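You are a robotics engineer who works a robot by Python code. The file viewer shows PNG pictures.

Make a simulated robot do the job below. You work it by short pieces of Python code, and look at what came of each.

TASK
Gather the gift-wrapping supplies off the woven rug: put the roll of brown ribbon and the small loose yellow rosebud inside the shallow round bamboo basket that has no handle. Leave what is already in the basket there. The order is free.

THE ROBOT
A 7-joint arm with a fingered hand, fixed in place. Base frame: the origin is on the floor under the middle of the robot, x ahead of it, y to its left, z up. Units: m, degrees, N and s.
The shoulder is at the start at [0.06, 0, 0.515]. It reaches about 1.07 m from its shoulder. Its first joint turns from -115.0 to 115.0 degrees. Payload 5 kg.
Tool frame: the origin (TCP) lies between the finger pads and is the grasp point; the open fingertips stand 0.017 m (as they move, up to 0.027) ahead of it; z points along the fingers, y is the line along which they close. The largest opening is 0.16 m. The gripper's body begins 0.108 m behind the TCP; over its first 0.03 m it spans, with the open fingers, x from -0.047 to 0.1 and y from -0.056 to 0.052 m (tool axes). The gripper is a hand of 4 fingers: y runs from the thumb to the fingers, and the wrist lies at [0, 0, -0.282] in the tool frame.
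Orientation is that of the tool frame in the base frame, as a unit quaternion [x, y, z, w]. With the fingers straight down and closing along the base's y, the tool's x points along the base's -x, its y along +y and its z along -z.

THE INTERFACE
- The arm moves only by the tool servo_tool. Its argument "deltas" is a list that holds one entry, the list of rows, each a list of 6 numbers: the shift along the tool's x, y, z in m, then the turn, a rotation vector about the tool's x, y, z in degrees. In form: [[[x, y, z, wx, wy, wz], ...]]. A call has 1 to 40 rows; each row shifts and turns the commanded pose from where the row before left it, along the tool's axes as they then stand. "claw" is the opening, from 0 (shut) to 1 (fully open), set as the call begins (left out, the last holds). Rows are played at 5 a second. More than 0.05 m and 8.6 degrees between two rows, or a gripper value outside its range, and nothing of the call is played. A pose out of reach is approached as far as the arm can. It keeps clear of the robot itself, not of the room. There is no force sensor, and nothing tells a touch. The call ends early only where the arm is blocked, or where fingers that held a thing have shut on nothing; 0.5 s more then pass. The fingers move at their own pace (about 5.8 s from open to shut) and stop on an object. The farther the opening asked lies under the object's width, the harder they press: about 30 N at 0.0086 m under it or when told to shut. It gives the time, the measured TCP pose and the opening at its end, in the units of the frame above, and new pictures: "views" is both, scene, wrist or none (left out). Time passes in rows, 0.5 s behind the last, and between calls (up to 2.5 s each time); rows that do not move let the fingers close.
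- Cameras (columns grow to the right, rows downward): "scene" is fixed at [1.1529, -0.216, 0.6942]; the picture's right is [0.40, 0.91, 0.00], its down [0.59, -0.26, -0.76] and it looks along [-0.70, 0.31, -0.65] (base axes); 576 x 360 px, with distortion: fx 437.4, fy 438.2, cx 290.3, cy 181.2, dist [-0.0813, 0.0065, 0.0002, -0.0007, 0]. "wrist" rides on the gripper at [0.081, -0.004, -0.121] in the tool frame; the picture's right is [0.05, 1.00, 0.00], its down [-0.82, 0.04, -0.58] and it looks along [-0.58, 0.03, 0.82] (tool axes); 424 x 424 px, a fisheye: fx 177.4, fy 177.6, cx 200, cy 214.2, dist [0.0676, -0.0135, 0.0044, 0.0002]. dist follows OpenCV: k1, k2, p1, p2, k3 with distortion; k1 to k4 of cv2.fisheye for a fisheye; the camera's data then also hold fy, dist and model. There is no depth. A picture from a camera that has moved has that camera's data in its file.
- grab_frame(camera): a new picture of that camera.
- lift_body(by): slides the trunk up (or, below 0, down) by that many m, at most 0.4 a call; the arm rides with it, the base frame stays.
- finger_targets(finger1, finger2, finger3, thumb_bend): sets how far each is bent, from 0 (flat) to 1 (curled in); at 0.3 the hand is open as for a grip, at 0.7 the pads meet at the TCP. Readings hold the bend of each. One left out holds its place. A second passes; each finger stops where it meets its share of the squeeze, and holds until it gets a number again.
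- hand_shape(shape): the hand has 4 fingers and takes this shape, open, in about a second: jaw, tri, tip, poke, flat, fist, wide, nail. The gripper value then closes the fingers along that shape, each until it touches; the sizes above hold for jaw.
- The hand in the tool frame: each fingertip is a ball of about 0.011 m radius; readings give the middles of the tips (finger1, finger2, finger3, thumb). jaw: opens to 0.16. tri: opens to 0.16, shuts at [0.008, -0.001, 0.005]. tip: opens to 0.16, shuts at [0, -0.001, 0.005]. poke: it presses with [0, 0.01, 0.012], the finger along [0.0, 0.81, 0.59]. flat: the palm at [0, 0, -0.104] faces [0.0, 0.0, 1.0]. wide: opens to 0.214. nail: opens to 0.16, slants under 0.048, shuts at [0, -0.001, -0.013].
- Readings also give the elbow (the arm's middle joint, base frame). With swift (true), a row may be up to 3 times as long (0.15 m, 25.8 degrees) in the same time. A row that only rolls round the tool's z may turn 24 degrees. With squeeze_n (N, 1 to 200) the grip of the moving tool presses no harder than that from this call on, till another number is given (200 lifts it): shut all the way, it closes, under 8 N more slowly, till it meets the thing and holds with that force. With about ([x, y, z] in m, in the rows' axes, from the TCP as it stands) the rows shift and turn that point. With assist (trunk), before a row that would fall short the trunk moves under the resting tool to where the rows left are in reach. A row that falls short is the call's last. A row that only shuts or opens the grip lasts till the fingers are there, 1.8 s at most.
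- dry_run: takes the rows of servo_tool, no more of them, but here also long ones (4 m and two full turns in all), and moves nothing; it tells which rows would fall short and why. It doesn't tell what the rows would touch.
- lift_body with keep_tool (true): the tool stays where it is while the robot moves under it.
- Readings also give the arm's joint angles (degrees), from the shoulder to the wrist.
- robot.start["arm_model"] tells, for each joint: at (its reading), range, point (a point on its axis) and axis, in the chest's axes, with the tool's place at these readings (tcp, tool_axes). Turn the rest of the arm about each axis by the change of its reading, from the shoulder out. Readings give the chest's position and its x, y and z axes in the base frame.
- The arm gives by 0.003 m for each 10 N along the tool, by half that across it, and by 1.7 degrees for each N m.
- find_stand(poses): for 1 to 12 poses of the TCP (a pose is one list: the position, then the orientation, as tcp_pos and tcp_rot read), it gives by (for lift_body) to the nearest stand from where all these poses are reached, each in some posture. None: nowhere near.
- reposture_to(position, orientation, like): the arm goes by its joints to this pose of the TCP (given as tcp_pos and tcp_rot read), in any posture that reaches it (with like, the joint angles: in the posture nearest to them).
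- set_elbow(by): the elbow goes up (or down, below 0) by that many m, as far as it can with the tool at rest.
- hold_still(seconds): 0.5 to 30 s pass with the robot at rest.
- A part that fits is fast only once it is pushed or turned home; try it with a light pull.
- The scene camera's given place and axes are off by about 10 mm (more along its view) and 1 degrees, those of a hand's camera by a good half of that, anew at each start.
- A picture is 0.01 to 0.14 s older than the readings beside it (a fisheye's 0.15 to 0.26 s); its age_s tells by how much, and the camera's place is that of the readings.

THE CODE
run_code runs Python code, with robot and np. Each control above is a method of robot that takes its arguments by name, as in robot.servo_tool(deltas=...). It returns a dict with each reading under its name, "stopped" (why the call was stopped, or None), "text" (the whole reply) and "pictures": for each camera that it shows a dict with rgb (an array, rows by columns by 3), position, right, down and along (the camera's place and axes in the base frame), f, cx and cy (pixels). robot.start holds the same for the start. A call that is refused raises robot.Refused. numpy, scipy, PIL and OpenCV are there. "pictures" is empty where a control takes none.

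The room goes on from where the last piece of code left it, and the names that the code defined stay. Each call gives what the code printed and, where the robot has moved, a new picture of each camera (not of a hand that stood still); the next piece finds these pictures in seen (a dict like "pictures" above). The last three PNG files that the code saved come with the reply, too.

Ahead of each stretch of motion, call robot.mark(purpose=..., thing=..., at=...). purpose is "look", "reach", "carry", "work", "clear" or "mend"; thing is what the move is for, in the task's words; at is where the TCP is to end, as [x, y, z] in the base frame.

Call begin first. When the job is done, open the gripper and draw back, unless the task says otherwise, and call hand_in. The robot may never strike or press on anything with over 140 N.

Request:
begin()

```text
The code runs in /workdir/runs/start0.
time: 0.0
tcp_pos: [0.5506, 0.304, 0.2521]
tcp_rot: [0.0, 1.0, 0.0, -0.001]
finger_gap: 0.16
shape: jaw
bend: [0.3, 0.3, 0.3, 0.3]
fingertips: [[0.0303, 0.0893, 0.007], [-0.0003, 0.0899, 0.0073], [-0.0304, 0.0897, 0.0069], [-0.0003, -0.0917, 0.0038]]
joint angles: [-37.4, 40.2, -7.5, 96.8, -6.3, 50.6, -76.7]
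elbow: [0.2837, 0.1659, 0.7828]
trunk travel left (down, up): [-0.124, 0.866]
chest position: [0.0013, 0.0008, 0.5226]
chest axes: [[1.0, 0.0004, -0.0001], [-0.0004, 1.0, -0.0002], [0.0001, 0.0002, 1.0]]
at 0 s; pictures: scene, wrist
```

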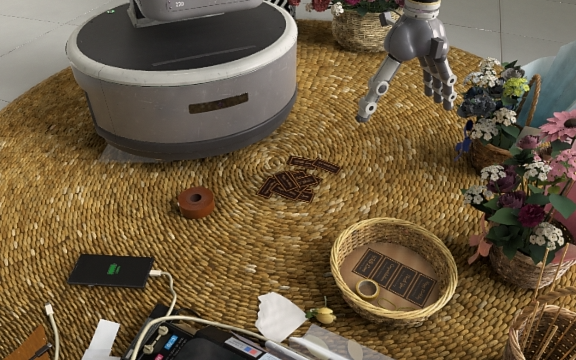

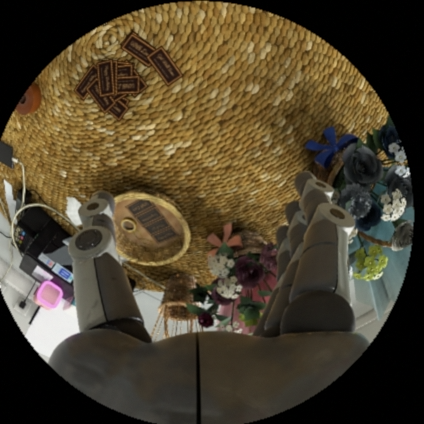

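```python
from PIL import Image
import cv2
s=robot.start
print(s.keys())
for k,v in s['pictures'].items():
    print(k,{a:b for a,b in v.items() if a!='rgb'})
print(s['arm_model'])
sc=s['pictures']['scene']['rgb']; wr=s['pictures']['wrist']['rgb']
Image.fromarray(sc).resize((1728,1080),Image.BICUBIC).save('sc.png')
Image.fromarray(sc[260:360,240:400]).resize((1280,800),Image.BICUBIC).save('bud.png')
Image.fromarray(wr).resize((1272,1272),Image.BICUBIC).save('wr.png')
```

```text
dict_keys(['stopped', 'text', 'time', 'tcp_pos', 'tcp_rot', 'finger_gap', 'shape', 'bend', 'fingertips', 'joint angles', 'elbow', 'trunk travel left (down, up)', 'chest position', 'chest axes', 'pictures', 'arm_model'])
scene {'position': array([ 1.1529, -0.216 ,  0.6942]), 'right': array([0.4043, 0.9146, 0.    ]), 'down': array([ 0.5943, -0.2627, -0.7601]), 'along': array([-0.6952,  0.3074, -0.6498]), 'f': 437.4, 'cx': 290.3, 'cy': 181.2, 'fy': 438.2, 'dist': array([-0.0813,  0.0065,  0.0002, -0.0007,  0.    ]), 'model': 'radial', 'age_s': 0.065}
wrist {'position': array([0.4685, 0.2998, 0.3734]), 'right': array([-5.280e-02,  9.986e-01,  2.000e-04]), 'down': array([0.815 , 0.0429, 0.5779]), 'along': array([ 0.5772,  0.0306, -0.8161]), 'f': 177.4, 'cx': 200.0, 'cy': 214.2, 'fy': 177.6, 'dist': array([ 0.0676, -0.0135,  0.0044,  0.0002]), 'model': 'fisheye', 'age_s': 0.231}
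{'at': [-37.39, 40.22, -7.47, 96.8, -6.29, 50.6, -76.74], 'range': [[-112.0, 112.0], [-18.0, 155.0], [-147.0, 147.0], [2.0, 147.0], [-164.0, 164.0], [-164.0, 164.0], [-172.0, 172.0]], 'point': [[0.06, -0.0001, -0.1079], [0.06, -0.0001, -0.0079], [0.1195, 0.0454, 0.0807], [0.2853, 0.1657, 0.2622], [0.386, 0.2214, 0.1979], [0.5504, 0.3037, 0.0038], [0.5504, 0.3037, -0.0662]], 'axis': [[0.0001, 0.0002, -1.0], [-0.6073, 0.7945, 0.0001], [0.513, 0.392, 0.7637], [-0.5233, 0.848, -0.0838], [0.615, 0.3077, -0.726], [-0.1987, 0.8429, -0.5], [0.0001, 0.0002, -1.0]], 'slides': [False, False, False, False, False, False, False], 'tcp': [0.5505, 0.3038, -0.278], 'tool_axes': [[-1.0, -0.0002, -0.0001], [-0.0002, 1.0, 0.0002], [0.0001, 0.0002, -1.0]]}
at 0 s; pictures: sc.png, bud.png, wr.png
```

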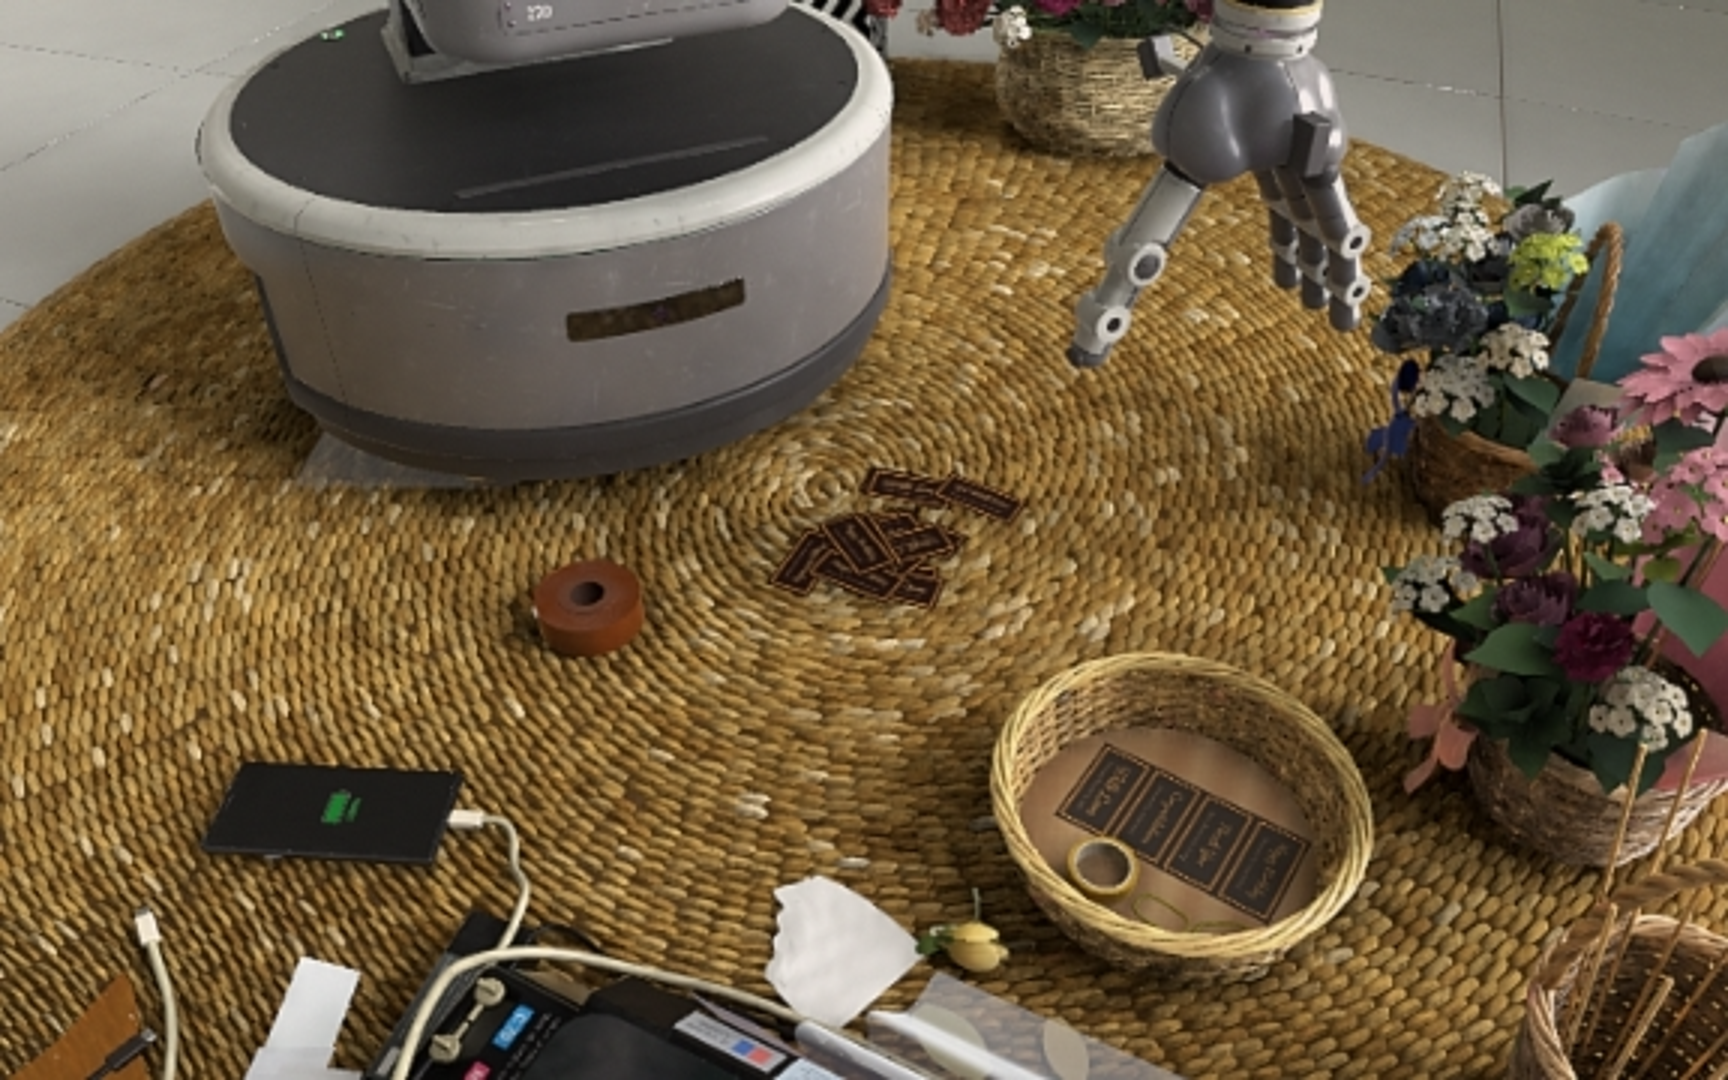

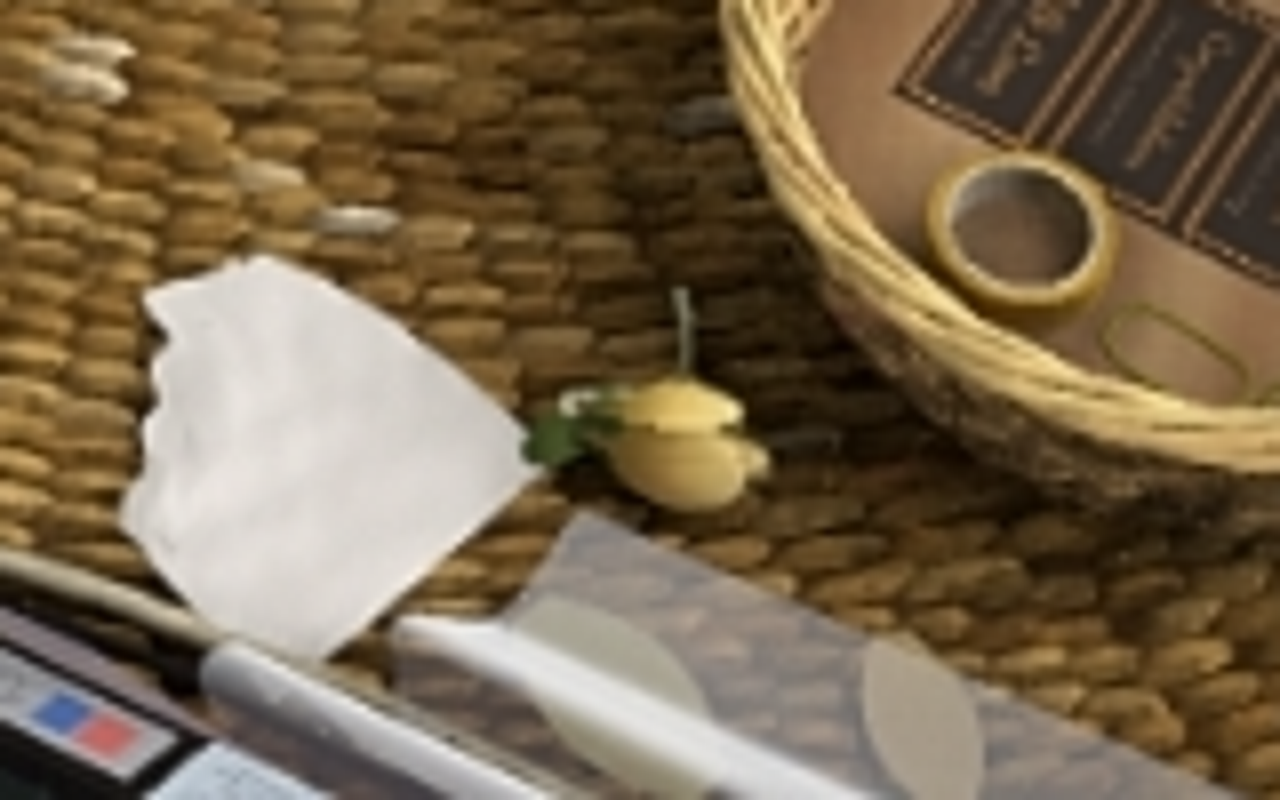

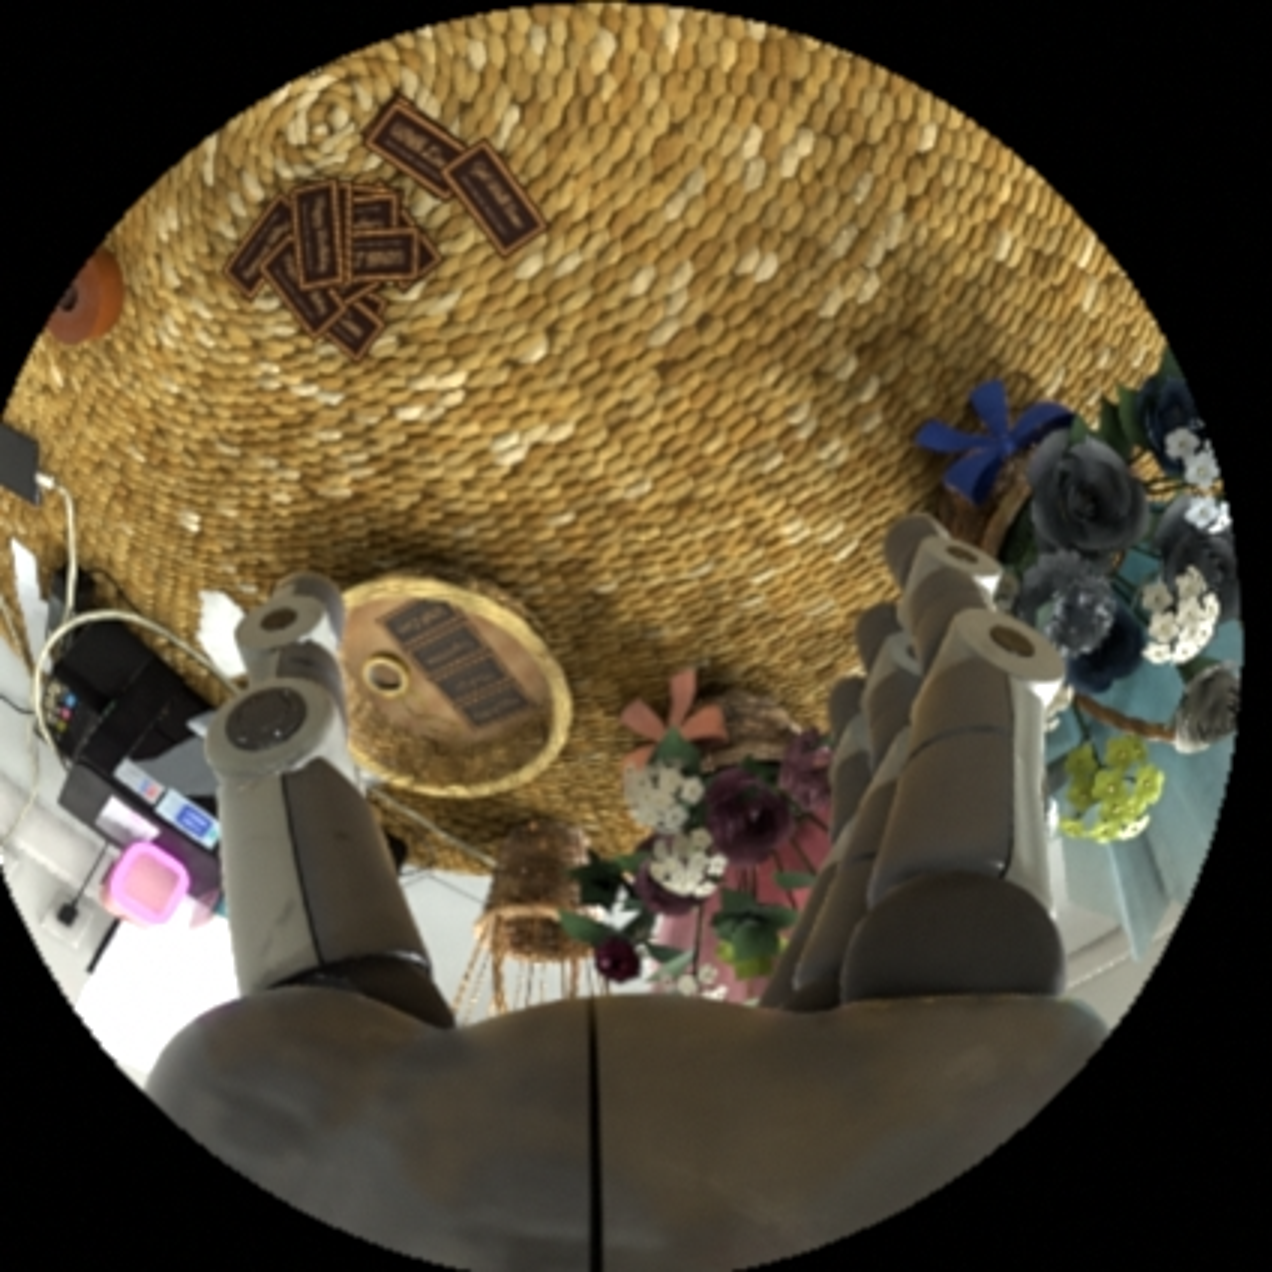

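```python
from scipy.spatial.transform import Rotation as Rot, Slerp
def Kof(c): return np.array([[c['f'],0,c['cx']],[0,c['fy'],c['cy']],[0,0,1.]])
def Rof(c): return np.array([c['right'],c['down'],c['along']]).T
def ray(c,uv):
    p=np.array(uv,float).reshape(-1,1,2)
    if c['model']=='fisheye':
        out=[]
        for u,v in p[:,0]:
            x=(u-c['cx'])/c['f']; y=(v-c['cy'])/c['fy']; td=np.hypot(x,y); t=td; k=c['dist']
            for _ in range(30): t=td/(1+k[0]*t**2+k[1]*t**4+k[2]*t**6+k[3]*t**8)
            out.append([np.sin(t)*x/td,np.sin(t)*y/td,np.cos(t)])
        d=np.array(out)
    else:
        n=cv2.undistortPoints(p,Kof(c),np.array(c['dist']))[:,0]
        d=np.c_[n,np.ones(len(n))]; d/=np.linalg.norm(d,axis=1)[:,None]
    d=d@Rof(c).T
    return d[0] if len(d)==1 else d
def proj(c,P):
    P=np.array(P,float).reshape(-1,3); q=(P-c['position'])@Rof(c); k=c['dist']
    if c['model']=='fisheye':
        r=np.hypot(q[:,0],q[:,1])+1e-12; t=np.arctan2(r,q[:,2]); td=t*(1+k[0]*t**2+k[1]*t**4+k[2]*t**6+k[3]*t**8)
        x=td*q[:,0]/r; y=td*q[:,1]/r
    else:
        a=q[:,0]/q[:,2]; b=q[:,1]/q[:,2]; r2=a*a+b*b; m=1+k[0]*r2+k[1]*r2**2+k[4]*r2**3
        x=a*m+2*k[2]*a*b+k[3]*(r2+2*a*a); y=b*m+k[2]*(r2+2*b*b)+2*k[3]*a*b
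    return np.c_[x*c['f']+c['cx'],y*c['fy']+c['cy']]
def onz(c,uv,z):
    d=ray(c,uv); 
    if d.ndim==1: return c['position']+d*(z-c['position'][2])/d[2]
    return c['position']+d*((z-c['position'][2])/d[:,2])[:,None]
def tri(obs):
    A=np.zeros((3,3));b=np.zeros(3)
    for c,uv in obs:
        d=ray(c,uv);M=np.eye(3)-np.outer(d,d);A+=M;b+=M@c['position']
    P=np.linalg.solve(A,b)
    return P,[np.round(proj(c,P)[0]-uv,1) for c,uv in obs]
def ortho(c,x0,x1,y0,y1,z,res=0.001,img=None):
    # rows = x increasing downward, cols = y increasing right
    xs=np.arange(x0,x1,res); ys=np.arange(y0,y1,res)
    X,Y=np.meshgrid(xs,ys,indexing='ij')
    uv=proj(c,np.c_[X.ravel(),Y.ravel(),np.full(X.size,z)]).astype(np.float32).reshape(X.shape+(2,))
    return cv2.remap(c['rgb'] if img is None else img,uv[...,0],uv[...,1],cv2.INTER_CUBIC)
def grid(im,x0,y0,res,step=0.05):
    im=im.copy();H,W=im.shape[:2]
    for x in np.arange(np.ceil(x0/step)*step,x0+H*res,step):
        r=int(round((x-x0)/res)); cv2.line(im,(0,r),(W,r),(0,255,255),1); cv2.putText(im,'%.2f'%x,(2,r-2),0,0.45,(255,255,255),1)
    for y in np.arange(np.ceil(y0/step)*step,y0+W*res,step):
        r=int(round((y-y0)/res)); cv2.line(im,(r,0),(r,H),(0,255,255),1); cv2.putText(im,'%.2f'%y,(r+2,12),0,0.45,(255,255,255),1)
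    return im
S0=s['pictures']['scene'];W0=s['pictures']['wrist']
f3=lambda u,v:((u+.5)/3-.5,(v+.5)/3-.5)
for n,a,b in [('tag corner',(1022,502),(547,228)),('tag corner2',(1008,523),(507,258)),('tag3',(868,467),(399,94)),('tag4',(934,609),(358,360)),('tag5',(771,585),(222,270)),('tape',(1102,866),(385,674)),('plug',(465,820),(44,482)),('rollhole',(588,594),(68,300))]:
    print(n,*tri([(S0,f3(*a)),(W0,f3(*b))]))
r=robot.grab_frame(camera='scene'); print(r.keys())
a=ortho(S0,0.25,1.05,-0.45,0.45,0.01);b=ortho(W0,0.25,1.05,-0.45,0.45,0.01)
Image.fromarray(grid(a,0.25,-0.45,0.001,0.1)).save('o1.png');Image.fromarray(grid(b,0.25,-0.45,0.001,0.1)).save('o2.png')
Rt=Rot.from_quat(s['tcp_rot']);tips=Rt.apply(s['fingertips'])+s['tcp_pos']
print(proj(S0,tips)*3+1,proj(W0,tips)*3+1)
```

```text
tag corner [ 0.41298811  0.25786825 -0.00327105] [array([2.6, 0.8]), array([-2.7, -2.3])]
tag corner2 [ 0.43299281  0.23309205 -0.00298681] [array([2.5, 0.8]), array([-2.6, -2.1])]
tag3 [ 0.3127207   0.15814738 -0.00788189] [array([2.2, 1.6]), array([-2.6, -2.4])]
tag4 [ 0.4994534   0.12886984 -0.00310282] [array([1.4, 0.6]), array([-1.3, -0.9])]
tag5 [ 0.42071105  0.02274426 -0.00474465] [array([0.9, 0.7]), array([-0.9, -0.6])]
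tape [0.76589006 0.1163149  0.01217457] [array([1.9, 0.3]), array([-1. , -0.7])]
plug [ 0.56441531 -0.24360273  0.00339164] [array([1.6, 1.4]), array([-1.2, -0.4])]
rollhole [ 0.41092291 -0.11678282  0.02633715] [array([1.6, 1.6]), array([-1.8, -0.9])]
dict_keys(['stopped', 'text', 'taken', 'pictures'])
[[1296.80626649  269.64018796]
 [1324.98096661  289.88844712]
 [1353.22545358  310.08079096]
 [1102.47006803  340.00903078]] [[915.2864023  546.74227757]
 [884.22258019 633.6711378 ]
 [854.30784655 705.93463693]
 [298.32012163 614.20843284]]
at 0 s; pictures: o1.png, o2.png
```

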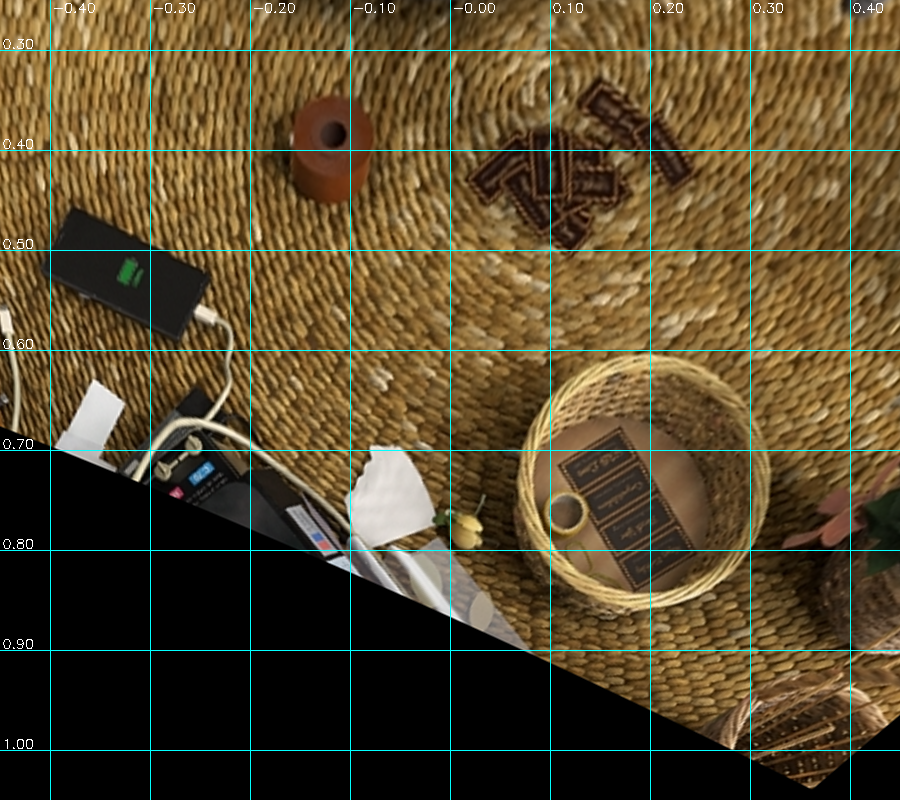

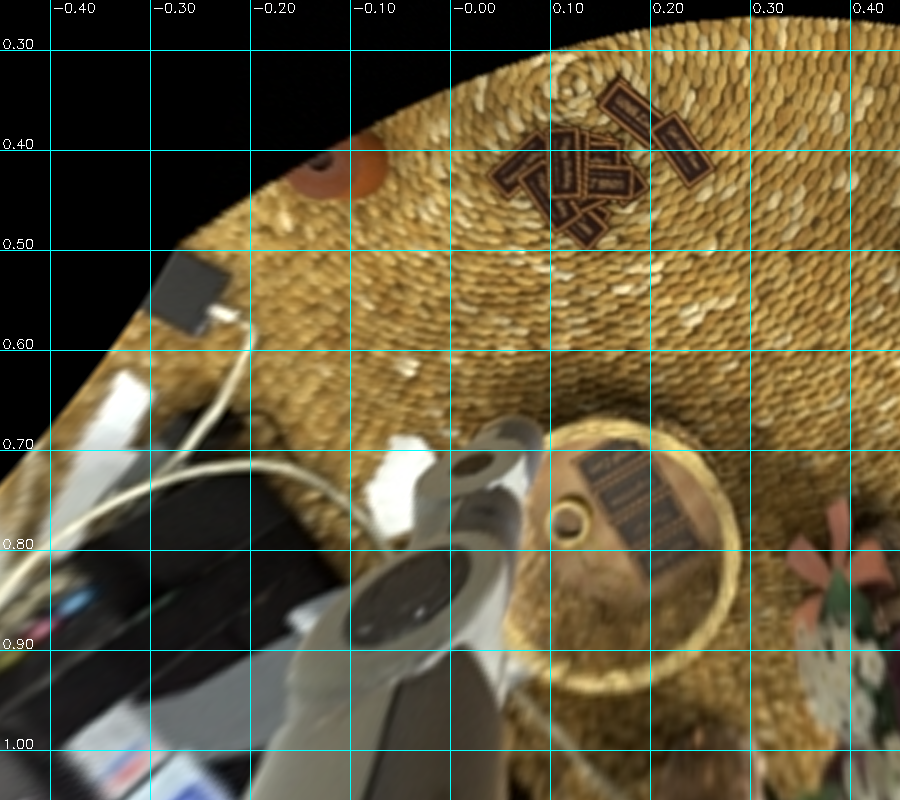

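```python
def crop(c,u0,v0,u1,v1,k,name,pts=None,gamma=1.0,lines=None):
    im=c['rgb'][v0:v1,u0:u1]
    im=cv2.resize(im,None,fx=k,fy=k,interpolation=cv2.INTER_CUBIC)
    im=(255*(im/255.)**gamma).astype(np.uint8).copy()
    T=lambda p:(int(round((p[0]-u0+.5)*k-.5)),int(round((p[1]-v0+.5)*k-.5)))
    if pts is not None:
        for p in pts: cv2.circle(im,T(p),2,(0,255,255),-1)
    if lines is not None:
        for L in lines: cv2.polylines(im,[np.array([T(p) for p in L])],False,(0,255,255),1)
    Image.fromarray(im).save(name)
    return lambda u,v:((u+.5)/k-.5+u0,(v+.5)/k-.5+v0)
g1=crop(S0,345,60,470,135,10,'a.png',proj(S0,tips),0.7)
g2=crop(S0,170,178,224,226,20,'b.png',None,0.7)
g3=crop(S0,320,208,468,336,8,'c.png',None,0.8)
```

```text
at 0 s; pictures: a.png, b.png, c.png
```

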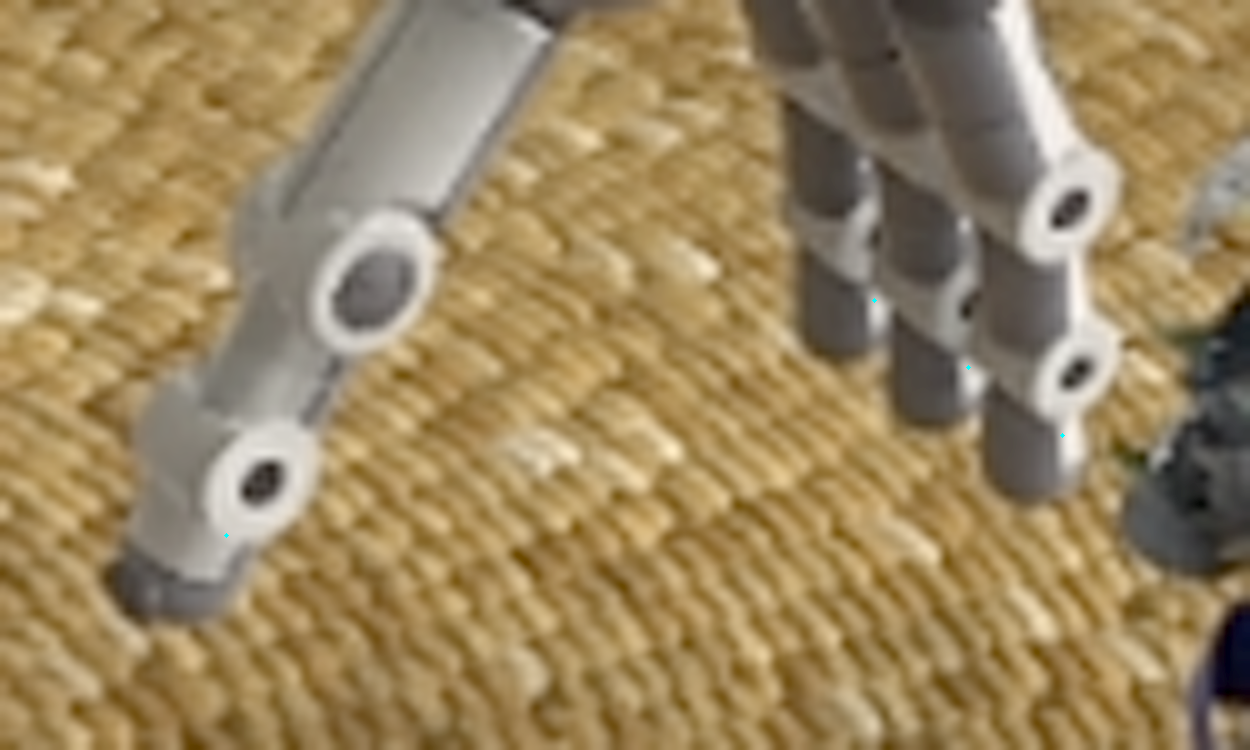

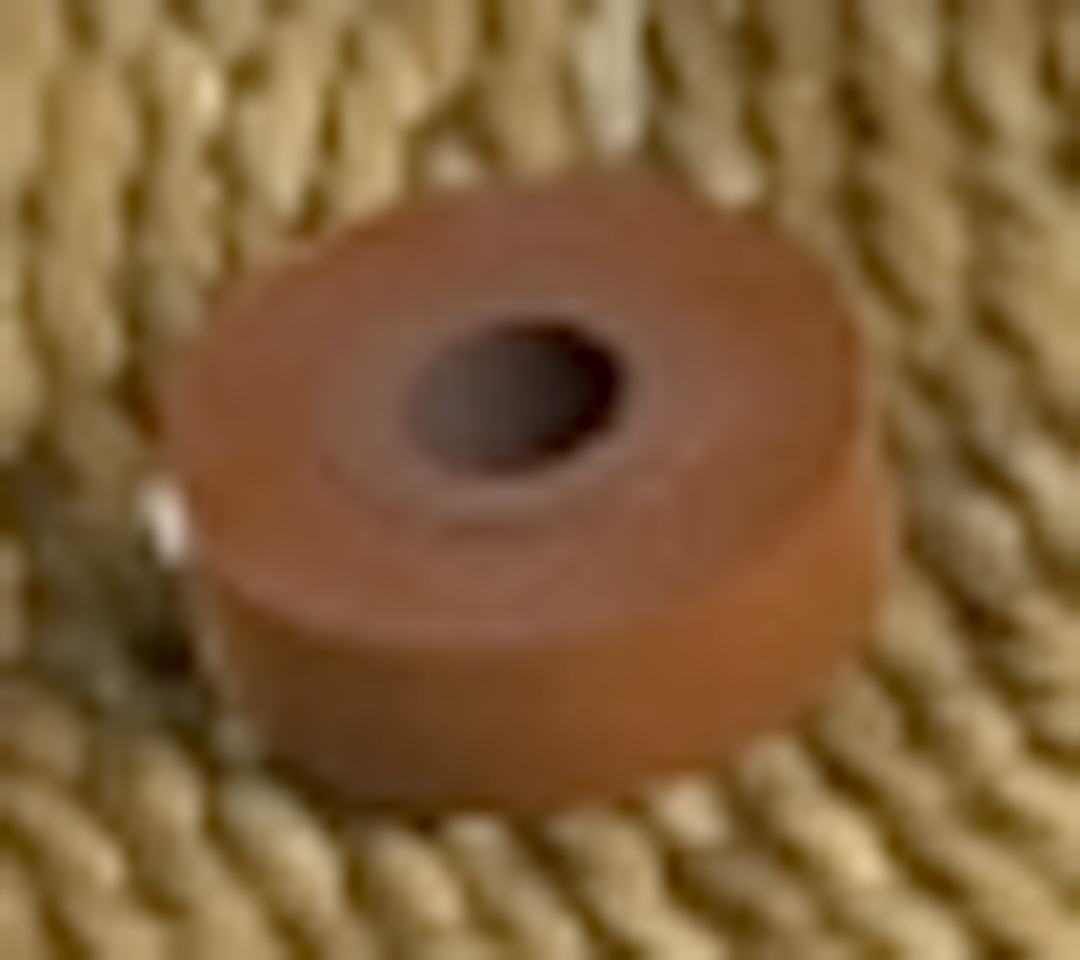

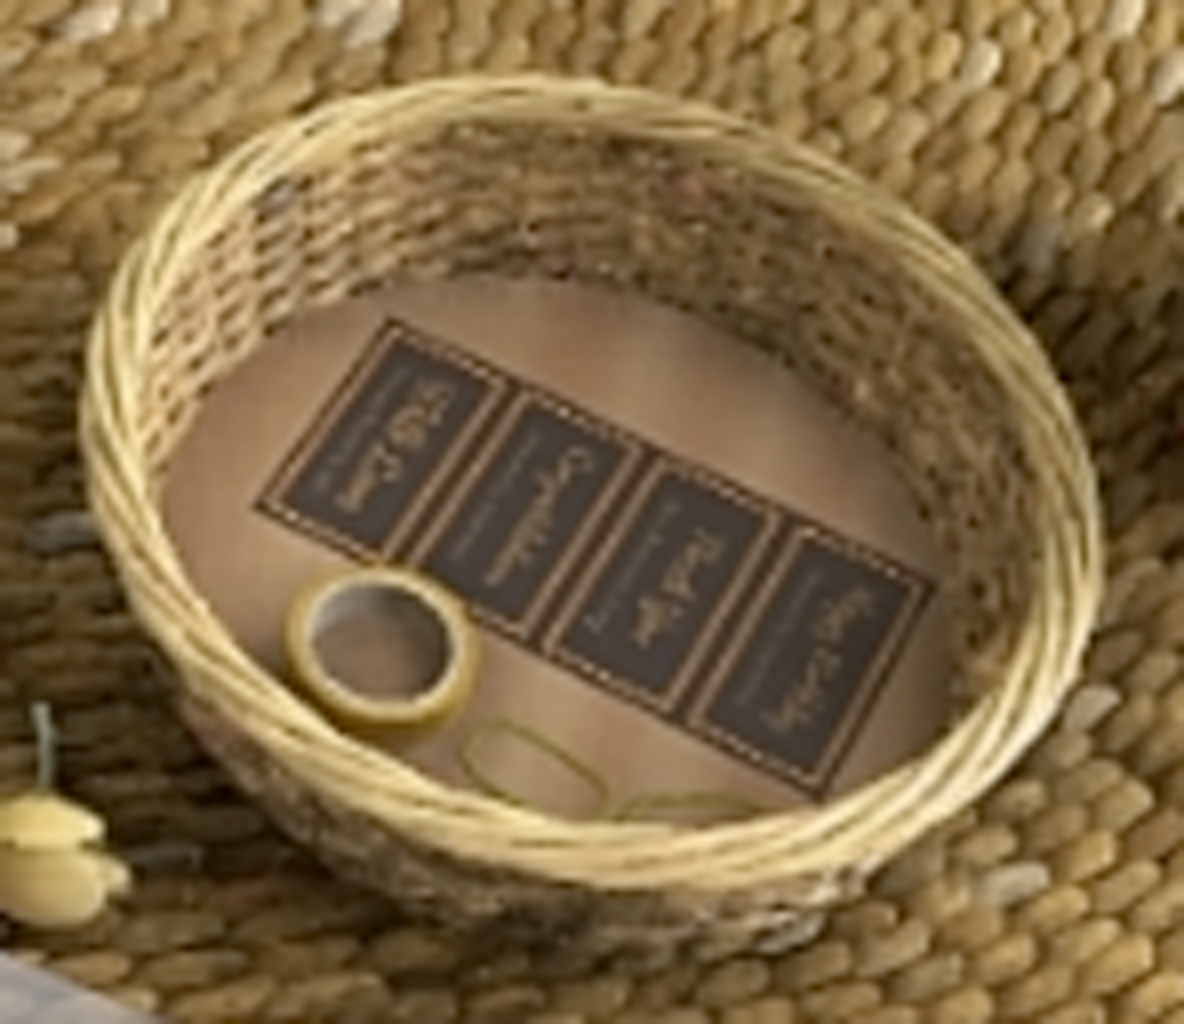

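```python
from scipy.optimize import least_squares
def adj(c,p):
    R=Rof(c); R2=R@Rot.from_rotvec(p[3:6]).as_matrix(); d=dict(c)
    d['position']=np.array(c['position'])+R@p[:3]; d['right'],d['down'],d['along']=R2.T
    return d
def hp(im):
    g=cv2.cvtColor(im,cv2.COLOR_RGB2GRAY).astype(np.float32)
    return cv2.GaussianBlur(g,(0,0),1.5)-cv2.GaussianBlur(g,(0,0),12)
def match(c1,c2,z,box=(0.28,0.9,-0.35,0.42),h=22,sr=25,step=25,thr=0.6):
    x0,x1,y0,y1=box
    A=hp(ortho(c1,*box,z));B=hp(ortho(c2,*box,z));out=[]
    for i in range(h+sr,A.shape[0]-h-sr,step):
        for j in range(h+sr,A.shape[1]-h-sr,step):
            t=A[i-h:i+h+1,j-h:j+h+1]
            if t.std()<3: continue
            m=cv2.matchTemplate(B[i-h-sr:i+h+sr+1,j-h-sr:j+h+sr+1],t,cv2.TM_CCOEFF_NORMED)
            _,mx,_,(bj,bi)=cv2.minMaxLoc(m)
            if mx<thr or min(bi,bj)==0 or max(bi,bj)==2*sr: continue
            di=.5*(m[bi-1,bj]-m[bi+1,bj])/(m[bi-1,bj]-2*mx+m[bi+1,bj]);dj=.5*(m[bi,bj-1]-m[bi,bj+1])/(m[bi,bj-1]-2*mx+m[bi,bj+1])
            P=np.array([x0+i*.001,y0+j*.001,z]);Q=P+np.array([bi+di-sr,bj+dj-sr,0])*.001
            if not isrug(P): continue
            out.append(np.r_[proj(c1,P)[0],proj(c2,Q)[0],P[:2],(Q-P)[:2],mx])
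    return np.array(out)
def isrug(P):
    x,y=P[:2]
    if np.hypot(x-.76,y-.18)<.175 or np.hypot(x-.40,y+.12)<.08: return False
    if x>.63 and y<-.12: return False
    if x>.72 and y<0.07: return False
    if x>.7 and y>.3: return False
    if x>.44 and y<-.2: return False
    return True
M=match(S0,W0,0.0);print(len(M),np.median(M[:,6:8],0),M[:,6:8].std(0))
tipobs=[(tips[0],g1(840,316)),(tips[1],g1(935,385)),(tips[2],g1(1033,458))]
pairs=[(S0,W0,M)]
def camp(c,p): return adj(c,p[:6] if c['model']!='fisheye' else p[6:12])
def solve(pairs,zp=(0.005,0.01)):
    def res(p):
        r=[p[:3]/[.007,.007,.012],p[3:6]/np.radians(.7),p[6:9]/[.004,.004,.006],p[9:12]/np.radians(.45),[(p[12]-zp[0])/zp[1]]]
        for c1,c2,M in pairs:
            a=camp(c1,p);b=camp(c2,p)
            e=(proj(b,onz(a,M[:,:2],p[12]))-M[:,2:4]).ravel()/0.5
            r.append(np.sign(e)*np.sqrt(np.log1p(e*e)))
        for P,uv in tipobs: r.append((proj(camp(S0,p),P)[0]-uv)/0.8)
        return np.concatenate(r)
    o=least_squares(res,cal,x_scale=0.01)
    cov=np.linalg.inv(o.jac.T@o.jac)
    print(np.round(o.x,4),np.round(np.sqrt(np.diag(cov)),4),np.median(np.abs(o.fun[13:])),np.round(o.fun[-2*len(tipobs):],1))
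    return o.x
cal=np.zeros(13);cal=solve(pairs)
S=camp(S0,cal);W=camp(W0,cal)
```

```text
229 [0.00124179 0.01285061] [0.00331364 0.00423898]
[ 0.0014 -0.0034  0.0048 -0.0007  0.0081 -0.0052 -0.0017 -0.0005 -0.0043
 -0.0064 -0.0001 -0.0007  0.0015] [0.0049 0.0024 0.0092 0.001  0.0041 0.0035 0.0026 0.0031 0.002  0.0022
 0.0033 0.0044 0.004 ] 0.3737860634085479 [ 0.2  0.2  0.1  0.1 -0.5 -0.5]
at 0 s; pictures: none, as the robot has not moved
```

```python
def circ(cx,cy,z,r,n=180):
    t=np.linspace(0,2*np.pi,n);return np.c_[cx+r*np.cos(t),cy+r*np.sin(t),np.full(n,z)]
def fitc(P):
    o=least_squares(lambda p:np.hypot(P[:,0]-p[0],P[:,1]-p[1])-p[2],[*P[:,:2].mean(0),.05]);return np.round(o.x,4),np.round(o.fun.std(),4)
top=[g2(*p) for p in [(160,410),(230,285),(400,205),(600,175),(780,230),(862,370),(780,540),(620,625),(450,650),(260,600)]]
bot=[g2(*p) for p in [(260,750),(370,805),(520,815),(660,780),(790,720),(880,600)]]
for z in (.025,.03,.035): print(z,fitc(onz(S,top,z)),onz(S,g2(515,395),z))
print('bot',onz(S,bot,cal[12]),fitc(onz(S,bot,cal[12])))
print(tri([(S,g2(515,395)),(W,f3(68,300))]))
rim=[g3(*p) for p in [(80,420),(115,270),(230,155),(400,85),(560,75),(740,115),(900,205),(1030,340),(1102,520),(1085,660),(990,785),(850,865),(680,890),(500,860),(330,785),(190,670),(110,550)]]
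rimw=[f3(*p) for p in [(410,574),(470,585),(530,625),(565,675),(572,720),(545,770),(490,796),(430,795),(380,778),(355,588)]]
for z in (.05,.06,.065,.07,.08): print(z,fitc(onz(S,rim,z)),fitc(onz(W,rimw,z)))
fl=[g3(*p) for p in [(165,470),(230,380),(330,315),(470,280),(620,290),(760,345),(870,440),(940,560),(950,690)]]
print('floor',fitc(onz(S,fl,.008)))
print('sheet',onz(S,[g3(390,316),g3(938,582),g3(820,803),g3(251,506)],.008))
print('tape',onz(S,[g3(380,645),g3(286,640),g3(478,650)],.02),'bands',onz(S,[g3(530,770),g3(690,805)],.008))
gb=lambda u,v:((u+.5)/8-.5+240,(v+.5)/8-.5+260)
print('bud',onz(S,[gb(680,445),gb(770,450),gb(605,430),gb(525,440),gb(680,378),gb(690,512)],.014),onz(S,gb(680,290),0.003))
```

```text
0.025 (array([ 0.4042, -0.109 ,  0.0395]), np.float64(0.0006)) [ 0.40276255 -0.10818541  0.025     ]
0.03 (array([ 0.4097, -0.1098,  0.0392]), np.float64(0.0005)) [ 0.40833578 -0.10896421  0.03      ]
0.035 (array([ 0.4153, -0.1106,  0.0389]), np.float64(0.0005)) [ 0.41390901 -0.10974301  0.035     ]
bot [[ 0.42239988 -0.1457998   0.0015052 ]
 [ 0.43573725 -0.13656036  0.0015052 ]
 [ 0.44385641 -0.12160063  0.0015052 ]
 [ 0.44470718 -0.10583811  0.0015052 ]
 [ 0.44129559 -0.08988681  0.0015052 ]
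 [ 0.42665782 -0.07509409  0.0015052 ]] (array([ 0.405 , -0.1093,  0.0406]), np.float64(0.0004))
(array([ 0.41399671, -0.10906967,  0.03359616]), [array([0.4, 0.4]), array([-0.4, -0.2])])
0.05 (array([0.7539, 0.181 , 0.1194]), np.float64(0.0008)) (array([0.7728, 0.1666, 0.1251]), np.float64(0.0019))
0.06 (array([0.7601, 0.1749, 0.1175]), np.float64(0.0008)) (array([0.7634, 0.1706, 0.1212]), np.float64(0.0018))
0.065 (array([0.7631, 0.1719, 0.1166]), np.float64(0.0008)) (array([0.7587, 0.1726, 0.1193]), np.float64(0.0018))
0.07 (array([0.7662, 0.1688, 0.1156]), np.float64(0.0008)) (array([0.754 , 0.1747, 0.1174]), np.float64(0.0018))
0.08 (array([0.7723, 0.1627, 0.1138]), np.float64(0.0007)) (array([0.7446, 0.1787, 0.1136]), np.float64(0.0017))
floor (array([0.7602, 0.176 , 0.0955]), np.float64(0.0012))
sheet [[0.67339113 0.18227897 0.008     ]
 [0.80049216 0.25994718 0.008     ]
 [0.83938775 0.19586318 0.008     ]
 [0.7119597  0.11880791 0.008     ]]
tape [[0.7669503  0.12038504 0.02      ]
 [0.75677682 0.10106764 0.02      ]
 [0.77753311 0.14054527 0.02      ]] bands [[0.80415872 0.13981199 0.008     ]
 [0.82731168 0.16819147 0.008     ]]
bud [[ 0.78249572  0.02393318  0.014     ]
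 [ 0.79174964  0.04159518  0.014     ]
 [ 0.77231991  0.01041958  0.014     ]
 [ 0.76742869 -0.00695036  0.014     ]
 [ 0.76710379  0.03185588  0.014     ]
 [ 0.79831222  0.01825064  0.014     ]] [0.73963478 0.04678075 0.003     ]
at 0 s; pictures: none, as the robot has not moved
```

```python
from scipy.interpolate import CubicSpline, BSpline
R0=Rot.from_quat([0,1,0,0])
def ori(yaw,tilt=0,tdir=0):
    # yaw about base z; then lean the fingers' direction by tilt toward azimuth tdir
    R=Rot.from_euler('z',yaw,degrees=True)*R0
    a=np.radians(tdir); ax=np.array([np.sin(a),-np.cos(a),0])
    return Rot.from_rotvec(ax*np.radians(tilt))*R
last=s
def cur(): return np.array(last['tcp_pos']),Rot.from_quat(last['tcp_rot'])
def path(ctrl,R1,p0=None,Ra=None,vmax=0.045,wmax=7.5,acc=0.015,rspan=(0,1),vend=0.0):
    if p0 is None: p0,Ra=cur()
    C=np.array([p0]+[np.array(c,float) for c in ctrl]);k=min(2,len(C)-1)
    kn=np.r_[np.zeros(k),np.linspace(0,1,len(C)-k+1),np.ones(k)]
    P=BSpline(kn,C,k)(np.linspace(0,1,600));L=np.r_[0,np.cumsum(np.linalg.norm(np.diff(P,axis=0),axis=1))];T=L[-1]
    sl=Slerp([0,1],Rot.concatenate([Ra,R1]));ang=np.degrees((Ra.inv()*R1).magnitude())
    ss=np.linspace(0,T,2000)
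    fr=lambda q:(lambda u:.5*u+.5*u*u*(3-2*u))(np.clip((q/T-rspan[0])/(rspan[1]-rspan[0]),0,1))
    dw=np.abs(np.gradient(fr(ss)*ang,ss))+1e-9
    v=np.minimum(vmax,wmax/dw); v[0]=v[-1]=1e-3; ds=ss[1]
    for i in range(1,len(v)): v[i]=min(v[i],np.sqrt(v[i-1]**2+2*acc*ds))
    for i in range(len(v)-2,-1,-1): v[i]=min(v[i],np.sqrt(v[i+1]**2+2*acc*ds))
    t=np.r_[0,np.cumsum(ds/(.5*(v[1:]+v[:-1])))];n=int(np.ceil(t[-1]))
    q=np.interp(np.linspace(0,t[-1],n+1),t,ss)
    ps=np.c_[[np.interp(q,L,P[:,i]) for i in range(3)]].T;Rs=sl(fr(q))
    rows=[np.r_[Rs[i].inv().apply(ps[i+1]-ps[i]),(Rs[i].inv()*Rs[i+1]).as_rotvec(degrees=True)].tolist() for i in range(n)]
    return rows,ps,Rs
def show(r):
    for k in ('stopped','time','tcp_pos','tcp_rot','finger_gap','shape','bend','fingertips','joint angles','elbow','trunk travel left (down, up)'): print(k,r.get(k))
def go(rows,**kw):
    global last
    last=robot.servo_tool(deltas=[rows],**kw);show(last);return last
def longrows(poses):
    p,R=cur();out=[]
    for q,Q in poses:
        q=np.array(q,float);out.append(np.r_[R.inv().apply(q-p),(R.inv()*Q).as_rotvec(degrees=True)].tolist());p,R=q,Q
    return out
Rt0=Rot.from_quat(s['tcp_rot']);cam_p=Rt0.inv().apply(W0['position']-s['tcp_pos']);cam_R=Rt0.inv().as_matrix()@Rof(W0)
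def wcam(p,R):
    d=dict(W0);d['position']=np.array(p)+R.apply(cam_p);d['right'],d['down'],d['along']=(R.as_matrix()@cam_R).T;return d
for yaw in (0,-15,-30):
    print(yaw,proj(wcam([.409,-.11,.11],ori(yaw)),[[.782,.024,.014],[.409,-.11,.028],[.761,.174,.03],[.85,-.03,.05]]).round())
print(robot.dry_run(deltas=[longrows([([.409,-.11,.11],ori(0)),([.409,-.11,.033],ori(0)),([.45,-.08,.14],ori(0)),([.761,.19,.14],ori(-50)),([.761,.19,.04],ori(-50)),([.761,.19,.14],ori(-50)),([.782,.024,.14],ori(-100)),([.782,.024,.025],ori(-100))])])['text'])
print(robot.dry_run(deltas=[longrows([([.409,-.11,.11],ori(0)),([.409,-.11,.033],ori(0)),([.45,-.08,.14],ori(0)),([.761,.19,.14],ori(50)),([.761,.19,.04],ori(50)),([.761,.19,.14],ori(50)),([.782,.024,.14],ori(80)),([.782,.024,.025],ori(80))])])['text'])
```

```text
0 [[241. 306.]
 [200. 173.]
 [294. 303.]
 [220. 327.]]
-15 [[278. 295.]
 [200. 173.]
 [332. 283.]
 [260. 321.]]
-30 [[314. 278.]
 [200. 173.]
 [368. 255.]
 [300. 308.]]
every row is in reach
fingertips at the last pose, as now bent (base frame): [[0.876, 0.038, 0.018], [0.871, 0.008, 0.018], [0.866, -0.021, 0.018], [0.692, 0.04, 0.02]]
every row is in reach
fingertips at the last pose, as now bent (base frame): [[0.688, 0.01, 0.017], [0.694, 0.039, 0.017], [0.699, 0.069, 0.017], [0.873, 0.008, 0.021]]
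at 0 s; pictures: scene, wrist
```

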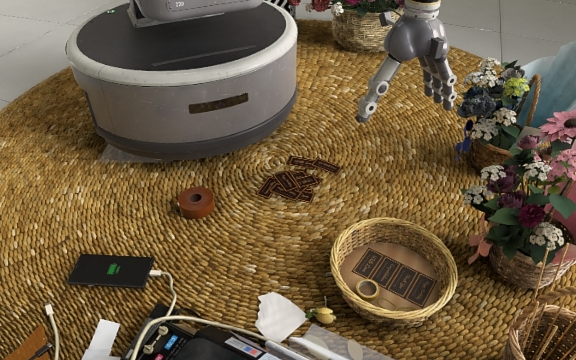

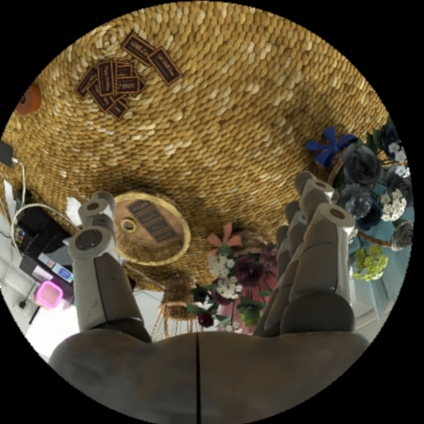

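```python
robot.mark(purpose='reach',thing='roll of brown ribbon',at=[0.409,-0.110,0.033])
rows,ps,Rs=path([[.42,-.10,.2],[.409,-.11,.10]],ori(8))
print(len(rows))
r=go(rows,claw=0.68)
```

```text
14
stopped None
time 3.5
tcp_pos [0.4099, -0.11, 0.0983]
tcp_rot [-0.068, 0.998, 0.002, 0.003]
finger_gap 0.1077
shape jaw
bend [0.43, 0.43, 0.43, 0.44]
fingertips [[0.0306, 0.0655, 0.0065], [0.0004, 0.0645, 0.0069], [-0.0303, 0.065, 0.0069], [-0.0001, -0.067, 0.0039]]
joint angles [18.2, 44.6, 0.5, 131.7, -2.7, 4.1, -114.9]
elbow [0.3476, -0.0937, 0.7628]
trunk travel left (down, up) [-0.124, 0.866]
at 3 s; pictures: scene, wrist
```

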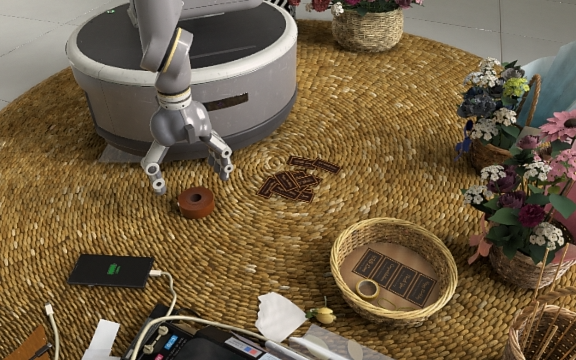

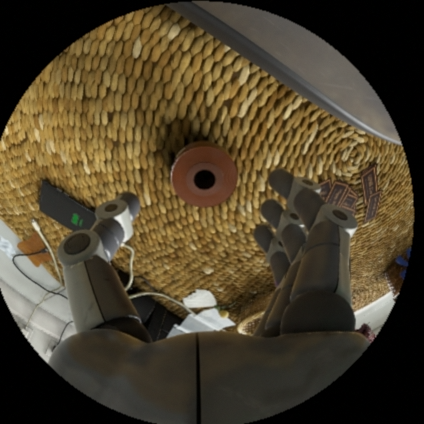

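```python
S1=seen['scene'];W1=seen['wrist'];r1=last
def rawmatch(c1,c2,**kw): return match(camp(c1,cal),camp(c2,cal),cal[12],**kw)
M1=rawmatch(S0,W1,box=(0.2,0.8,-0.4,0.3),sr=12,step=20);M2=rawmatch(W0,W1,box=(0.25,0.8,-0.3,0.4),sr=12,step=15)
for m in (M1,M2): print(len(m),np.median(m[:,6:8],0),m[:,6:8].std(0))
pairs=[(S0,W0,M),(S0,W1,M1),(W0,W1,M2)]
cal=solve(pairs)
def tipsof(r): return Rot.from_quat(r['tcp_rot']).apply(r['fingertips'])+r['tcp_pos']
S=camp(S0,cal)
g4=crop(S1,130,85,250,225,8,'a.png',proj(S,tipsof(r1)),0.7)
g5=crop(W1,160,130,250,220,10,'b.png',None,0.8,[proj(camp(W1,cal),circ(.409,-.11,.028,.039))])
g6=crop(W1,120,270,300,350,8,'c.png',proj(camp(W1,cal),[[.782,.024,.014]]),0.8)
```

```text
280 [-0.00277916  0.0037391 ] [0.00300701 0.00139342]
397 [-0.0011539   0.00347875] [0.00140647 0.0025181 ]
[-0.0051 -0.0077  0.0183  0.0001  0.0177  0.0034  0.006  -0.0077 -0.0046
 -0.0058 -0.0066  0.0044 -0.0009] [0.0012 0.0011 0.0024 0.0006 0.0007 0.0003 0.0023 0.0025 0.001  0.0004
 0.0004 0.0003 0.0019] 0.473090471998594 [-0.   0.3  0.2  0.3 -0.  -0.2]
at 3 s; pictures: a.png, b.png, c.png
```

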